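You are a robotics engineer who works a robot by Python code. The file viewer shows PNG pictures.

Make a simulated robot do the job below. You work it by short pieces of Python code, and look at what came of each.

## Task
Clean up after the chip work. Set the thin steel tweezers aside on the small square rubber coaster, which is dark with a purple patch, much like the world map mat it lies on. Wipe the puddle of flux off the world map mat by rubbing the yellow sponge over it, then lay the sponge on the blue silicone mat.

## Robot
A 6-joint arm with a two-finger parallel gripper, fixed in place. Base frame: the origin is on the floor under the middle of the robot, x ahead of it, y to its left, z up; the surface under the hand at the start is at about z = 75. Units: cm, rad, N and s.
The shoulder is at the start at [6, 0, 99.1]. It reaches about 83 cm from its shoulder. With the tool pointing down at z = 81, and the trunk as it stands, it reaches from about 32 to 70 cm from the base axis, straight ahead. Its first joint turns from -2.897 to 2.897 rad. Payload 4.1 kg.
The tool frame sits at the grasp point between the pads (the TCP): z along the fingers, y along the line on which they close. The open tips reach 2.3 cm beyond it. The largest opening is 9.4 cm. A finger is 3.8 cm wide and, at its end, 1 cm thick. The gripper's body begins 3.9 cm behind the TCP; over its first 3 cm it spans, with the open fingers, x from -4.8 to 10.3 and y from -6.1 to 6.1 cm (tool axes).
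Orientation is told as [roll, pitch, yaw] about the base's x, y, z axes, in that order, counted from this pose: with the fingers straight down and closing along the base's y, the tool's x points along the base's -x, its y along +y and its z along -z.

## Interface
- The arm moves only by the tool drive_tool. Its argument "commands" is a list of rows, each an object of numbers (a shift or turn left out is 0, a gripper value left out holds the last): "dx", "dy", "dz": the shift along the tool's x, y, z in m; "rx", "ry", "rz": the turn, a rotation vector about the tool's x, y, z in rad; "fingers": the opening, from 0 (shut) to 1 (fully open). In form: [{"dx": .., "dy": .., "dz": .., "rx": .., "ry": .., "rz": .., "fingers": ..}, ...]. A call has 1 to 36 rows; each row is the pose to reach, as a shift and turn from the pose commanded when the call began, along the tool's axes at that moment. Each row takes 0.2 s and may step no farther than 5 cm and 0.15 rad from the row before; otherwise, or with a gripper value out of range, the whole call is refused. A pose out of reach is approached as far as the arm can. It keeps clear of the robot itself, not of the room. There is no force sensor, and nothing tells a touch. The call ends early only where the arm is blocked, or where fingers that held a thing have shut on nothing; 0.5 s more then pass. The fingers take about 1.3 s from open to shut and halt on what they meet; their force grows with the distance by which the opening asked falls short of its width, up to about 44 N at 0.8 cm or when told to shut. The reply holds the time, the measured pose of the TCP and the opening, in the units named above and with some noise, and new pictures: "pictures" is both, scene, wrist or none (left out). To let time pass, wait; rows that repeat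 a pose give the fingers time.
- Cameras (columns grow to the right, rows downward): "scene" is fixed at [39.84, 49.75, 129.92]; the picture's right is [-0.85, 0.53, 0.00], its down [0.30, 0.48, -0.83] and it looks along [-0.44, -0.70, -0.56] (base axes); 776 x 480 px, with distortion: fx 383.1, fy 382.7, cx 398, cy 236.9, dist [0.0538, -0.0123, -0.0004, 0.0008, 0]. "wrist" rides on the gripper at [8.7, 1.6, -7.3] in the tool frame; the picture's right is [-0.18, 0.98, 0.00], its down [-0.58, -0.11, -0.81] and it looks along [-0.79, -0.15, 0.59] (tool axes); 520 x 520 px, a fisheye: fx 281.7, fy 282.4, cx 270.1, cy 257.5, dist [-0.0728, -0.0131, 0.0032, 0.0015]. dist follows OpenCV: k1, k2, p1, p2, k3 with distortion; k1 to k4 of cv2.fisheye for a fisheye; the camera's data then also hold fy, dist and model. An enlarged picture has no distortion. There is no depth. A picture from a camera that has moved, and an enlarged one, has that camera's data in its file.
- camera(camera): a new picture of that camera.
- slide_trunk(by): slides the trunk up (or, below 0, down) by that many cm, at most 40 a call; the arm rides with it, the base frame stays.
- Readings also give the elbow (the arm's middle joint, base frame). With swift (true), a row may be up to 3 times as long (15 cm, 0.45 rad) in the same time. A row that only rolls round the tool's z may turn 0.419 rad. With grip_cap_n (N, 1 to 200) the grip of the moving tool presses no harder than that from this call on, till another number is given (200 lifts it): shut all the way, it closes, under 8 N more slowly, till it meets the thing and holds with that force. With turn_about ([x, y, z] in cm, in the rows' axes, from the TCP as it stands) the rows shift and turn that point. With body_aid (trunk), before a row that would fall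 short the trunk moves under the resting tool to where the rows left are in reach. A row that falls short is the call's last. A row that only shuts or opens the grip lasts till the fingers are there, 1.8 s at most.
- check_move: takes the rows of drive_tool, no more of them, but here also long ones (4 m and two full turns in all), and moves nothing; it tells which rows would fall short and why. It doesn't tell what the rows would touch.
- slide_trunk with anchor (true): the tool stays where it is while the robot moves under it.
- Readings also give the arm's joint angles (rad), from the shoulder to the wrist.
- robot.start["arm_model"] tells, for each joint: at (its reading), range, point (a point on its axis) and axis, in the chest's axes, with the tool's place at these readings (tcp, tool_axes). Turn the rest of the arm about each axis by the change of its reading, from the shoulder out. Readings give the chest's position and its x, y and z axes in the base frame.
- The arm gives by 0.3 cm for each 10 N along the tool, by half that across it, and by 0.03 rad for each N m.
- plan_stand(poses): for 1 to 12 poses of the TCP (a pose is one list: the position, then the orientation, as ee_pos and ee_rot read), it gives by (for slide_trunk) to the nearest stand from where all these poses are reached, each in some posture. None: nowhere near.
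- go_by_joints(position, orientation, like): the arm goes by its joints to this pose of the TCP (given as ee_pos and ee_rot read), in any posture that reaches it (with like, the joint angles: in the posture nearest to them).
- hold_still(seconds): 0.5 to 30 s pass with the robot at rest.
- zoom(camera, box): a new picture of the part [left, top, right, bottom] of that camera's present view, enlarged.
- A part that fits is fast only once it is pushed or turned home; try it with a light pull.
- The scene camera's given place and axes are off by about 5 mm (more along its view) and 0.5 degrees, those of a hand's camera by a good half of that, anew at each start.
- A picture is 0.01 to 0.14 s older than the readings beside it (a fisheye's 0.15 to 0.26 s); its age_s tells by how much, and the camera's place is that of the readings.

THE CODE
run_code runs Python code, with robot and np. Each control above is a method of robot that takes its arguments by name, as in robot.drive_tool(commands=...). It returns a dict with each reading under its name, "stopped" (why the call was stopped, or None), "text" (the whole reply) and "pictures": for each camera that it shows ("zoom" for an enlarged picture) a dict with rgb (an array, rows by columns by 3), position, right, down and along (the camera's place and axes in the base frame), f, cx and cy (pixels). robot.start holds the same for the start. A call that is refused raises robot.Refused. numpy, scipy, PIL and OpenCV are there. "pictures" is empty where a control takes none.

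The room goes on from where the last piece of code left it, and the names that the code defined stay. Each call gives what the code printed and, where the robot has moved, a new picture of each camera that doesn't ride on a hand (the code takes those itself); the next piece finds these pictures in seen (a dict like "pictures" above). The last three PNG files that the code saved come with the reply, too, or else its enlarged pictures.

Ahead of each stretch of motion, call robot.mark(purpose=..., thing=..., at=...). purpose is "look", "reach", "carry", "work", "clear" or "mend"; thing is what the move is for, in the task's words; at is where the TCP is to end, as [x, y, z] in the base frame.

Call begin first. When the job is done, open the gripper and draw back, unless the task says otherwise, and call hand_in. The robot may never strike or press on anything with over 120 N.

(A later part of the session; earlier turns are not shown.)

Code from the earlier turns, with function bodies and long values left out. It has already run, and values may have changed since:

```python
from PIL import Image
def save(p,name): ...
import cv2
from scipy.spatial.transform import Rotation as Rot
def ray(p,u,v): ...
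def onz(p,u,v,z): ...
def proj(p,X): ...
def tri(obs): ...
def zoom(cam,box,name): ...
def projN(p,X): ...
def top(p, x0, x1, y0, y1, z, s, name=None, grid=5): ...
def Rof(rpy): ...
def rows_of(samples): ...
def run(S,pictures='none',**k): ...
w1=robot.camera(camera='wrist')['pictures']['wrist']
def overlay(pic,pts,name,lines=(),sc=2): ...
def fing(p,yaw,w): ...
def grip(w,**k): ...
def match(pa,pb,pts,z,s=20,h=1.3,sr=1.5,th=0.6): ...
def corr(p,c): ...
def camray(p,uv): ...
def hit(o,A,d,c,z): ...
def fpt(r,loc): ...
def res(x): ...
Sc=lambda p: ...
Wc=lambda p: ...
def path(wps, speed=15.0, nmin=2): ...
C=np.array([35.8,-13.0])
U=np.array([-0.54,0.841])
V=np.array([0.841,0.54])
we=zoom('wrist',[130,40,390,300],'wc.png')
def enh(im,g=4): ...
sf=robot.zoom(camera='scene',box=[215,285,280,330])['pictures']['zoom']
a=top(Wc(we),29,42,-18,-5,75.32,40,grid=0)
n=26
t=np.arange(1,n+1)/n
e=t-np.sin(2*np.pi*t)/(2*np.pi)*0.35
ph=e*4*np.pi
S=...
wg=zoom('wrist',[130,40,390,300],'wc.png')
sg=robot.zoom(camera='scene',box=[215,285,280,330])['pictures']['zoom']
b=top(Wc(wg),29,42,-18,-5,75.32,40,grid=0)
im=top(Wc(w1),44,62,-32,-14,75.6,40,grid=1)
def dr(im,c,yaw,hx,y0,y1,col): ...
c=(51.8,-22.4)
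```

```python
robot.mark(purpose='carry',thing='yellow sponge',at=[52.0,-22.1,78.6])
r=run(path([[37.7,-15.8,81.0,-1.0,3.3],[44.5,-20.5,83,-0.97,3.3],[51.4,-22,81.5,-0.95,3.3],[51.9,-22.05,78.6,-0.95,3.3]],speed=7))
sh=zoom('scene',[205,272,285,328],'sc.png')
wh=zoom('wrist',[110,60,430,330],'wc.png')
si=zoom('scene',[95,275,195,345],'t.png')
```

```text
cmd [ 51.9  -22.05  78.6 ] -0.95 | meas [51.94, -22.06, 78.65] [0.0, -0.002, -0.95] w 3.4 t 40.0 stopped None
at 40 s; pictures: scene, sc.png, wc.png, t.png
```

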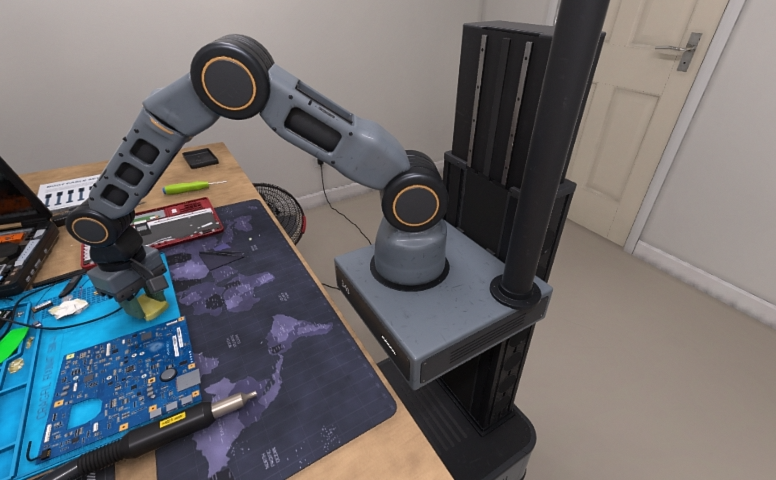

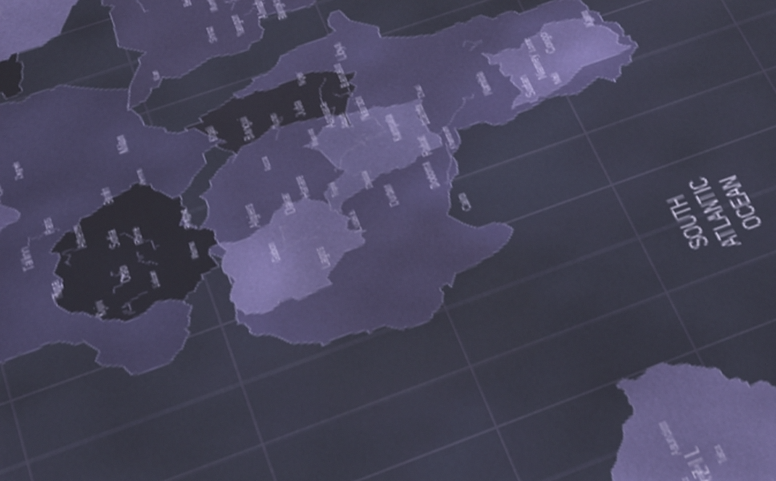

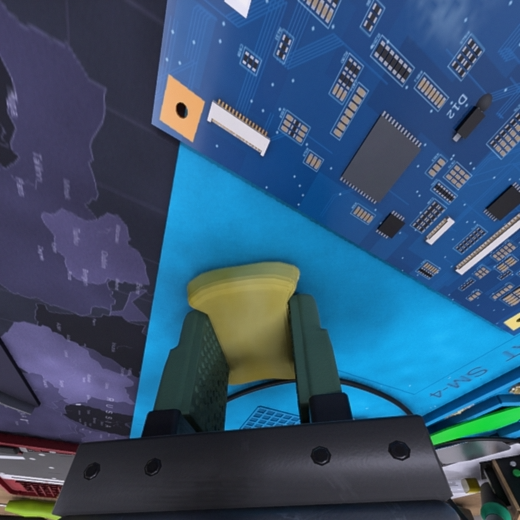

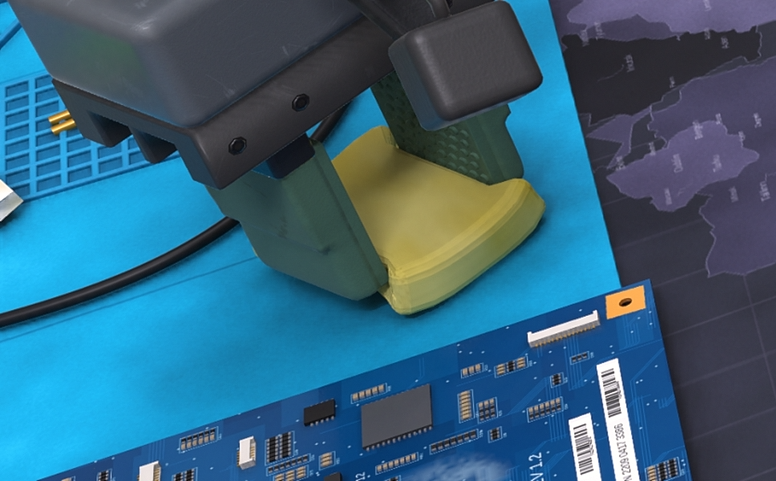

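```python
robot.mark(purpose='clear',thing='yellow sponge',at=[49,-22,92])
r=grip(6.4)
r=run(path([[51.9,-22.05,81.5,-0.95,6.4],[49,-22,92,-0.95,9.4]],speed=10))
sj=zoom('scene',[100,235,280,345],'sc.png')
sk=zoom('scene',[185,230,260,280],'t.png')
wk=robot.camera(camera='wrist')['pictures']['wrist'];save(wk,'wc.png')
```

```text
cmd [ 51.9  -22.05  78.6 ] -0.95 | meas [52.0, -22.16, 78.58] [0.0, -0.001, -0.95] w 6.41 t 41.0 stopped None
cmd [ 49. -22.  92.] -0.95 | meas [49.09, -22.06, 92.07] [0.003, -0.004, -0.948] w 9.38 t 42.9 stopped None
at 43 s; pictures: scene, sc.png, t.png, wc.png
```

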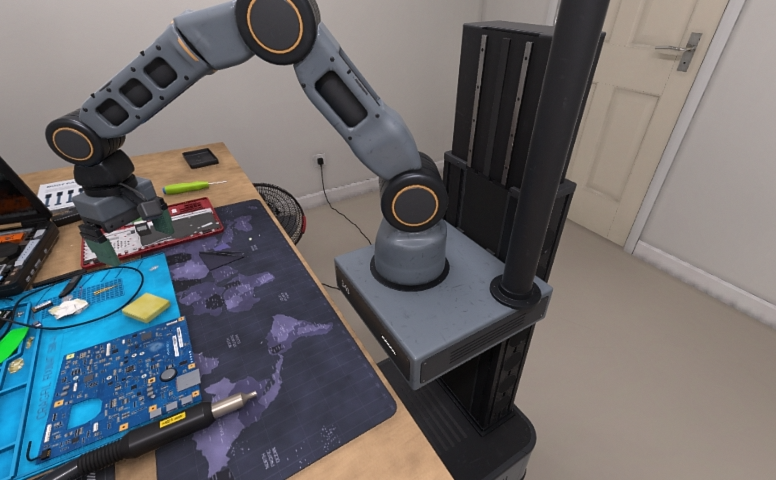

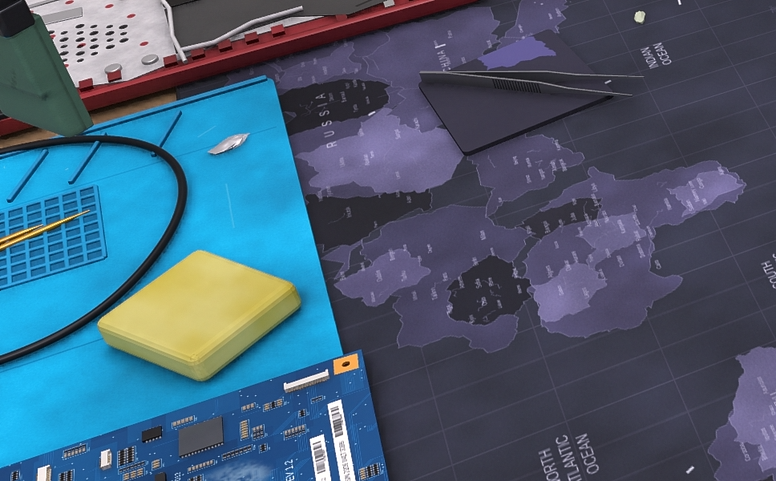

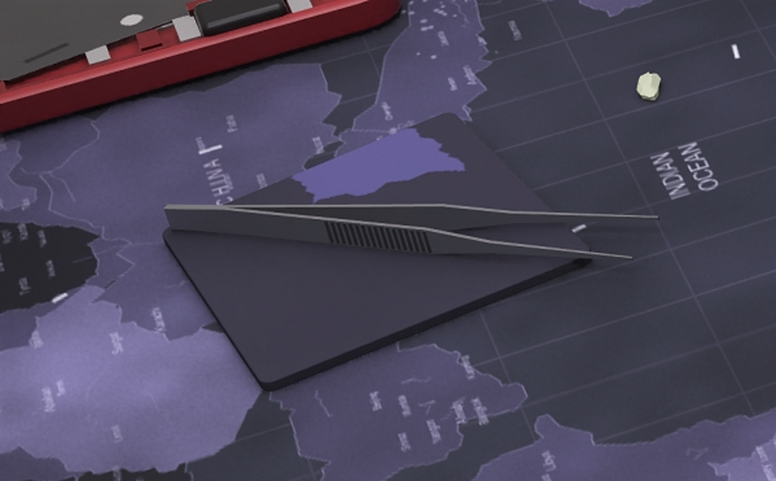

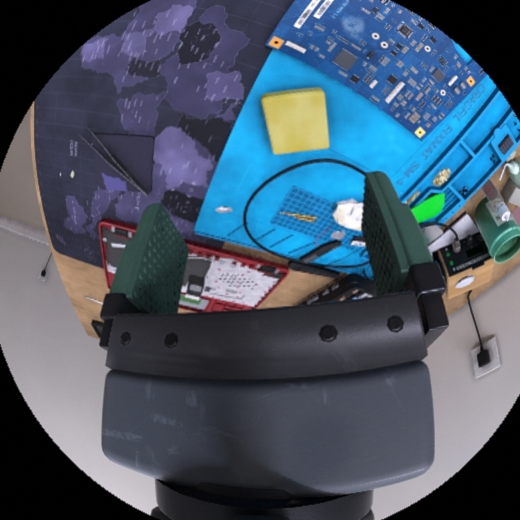

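Request:
hand_in()

```text
Handed in.
```

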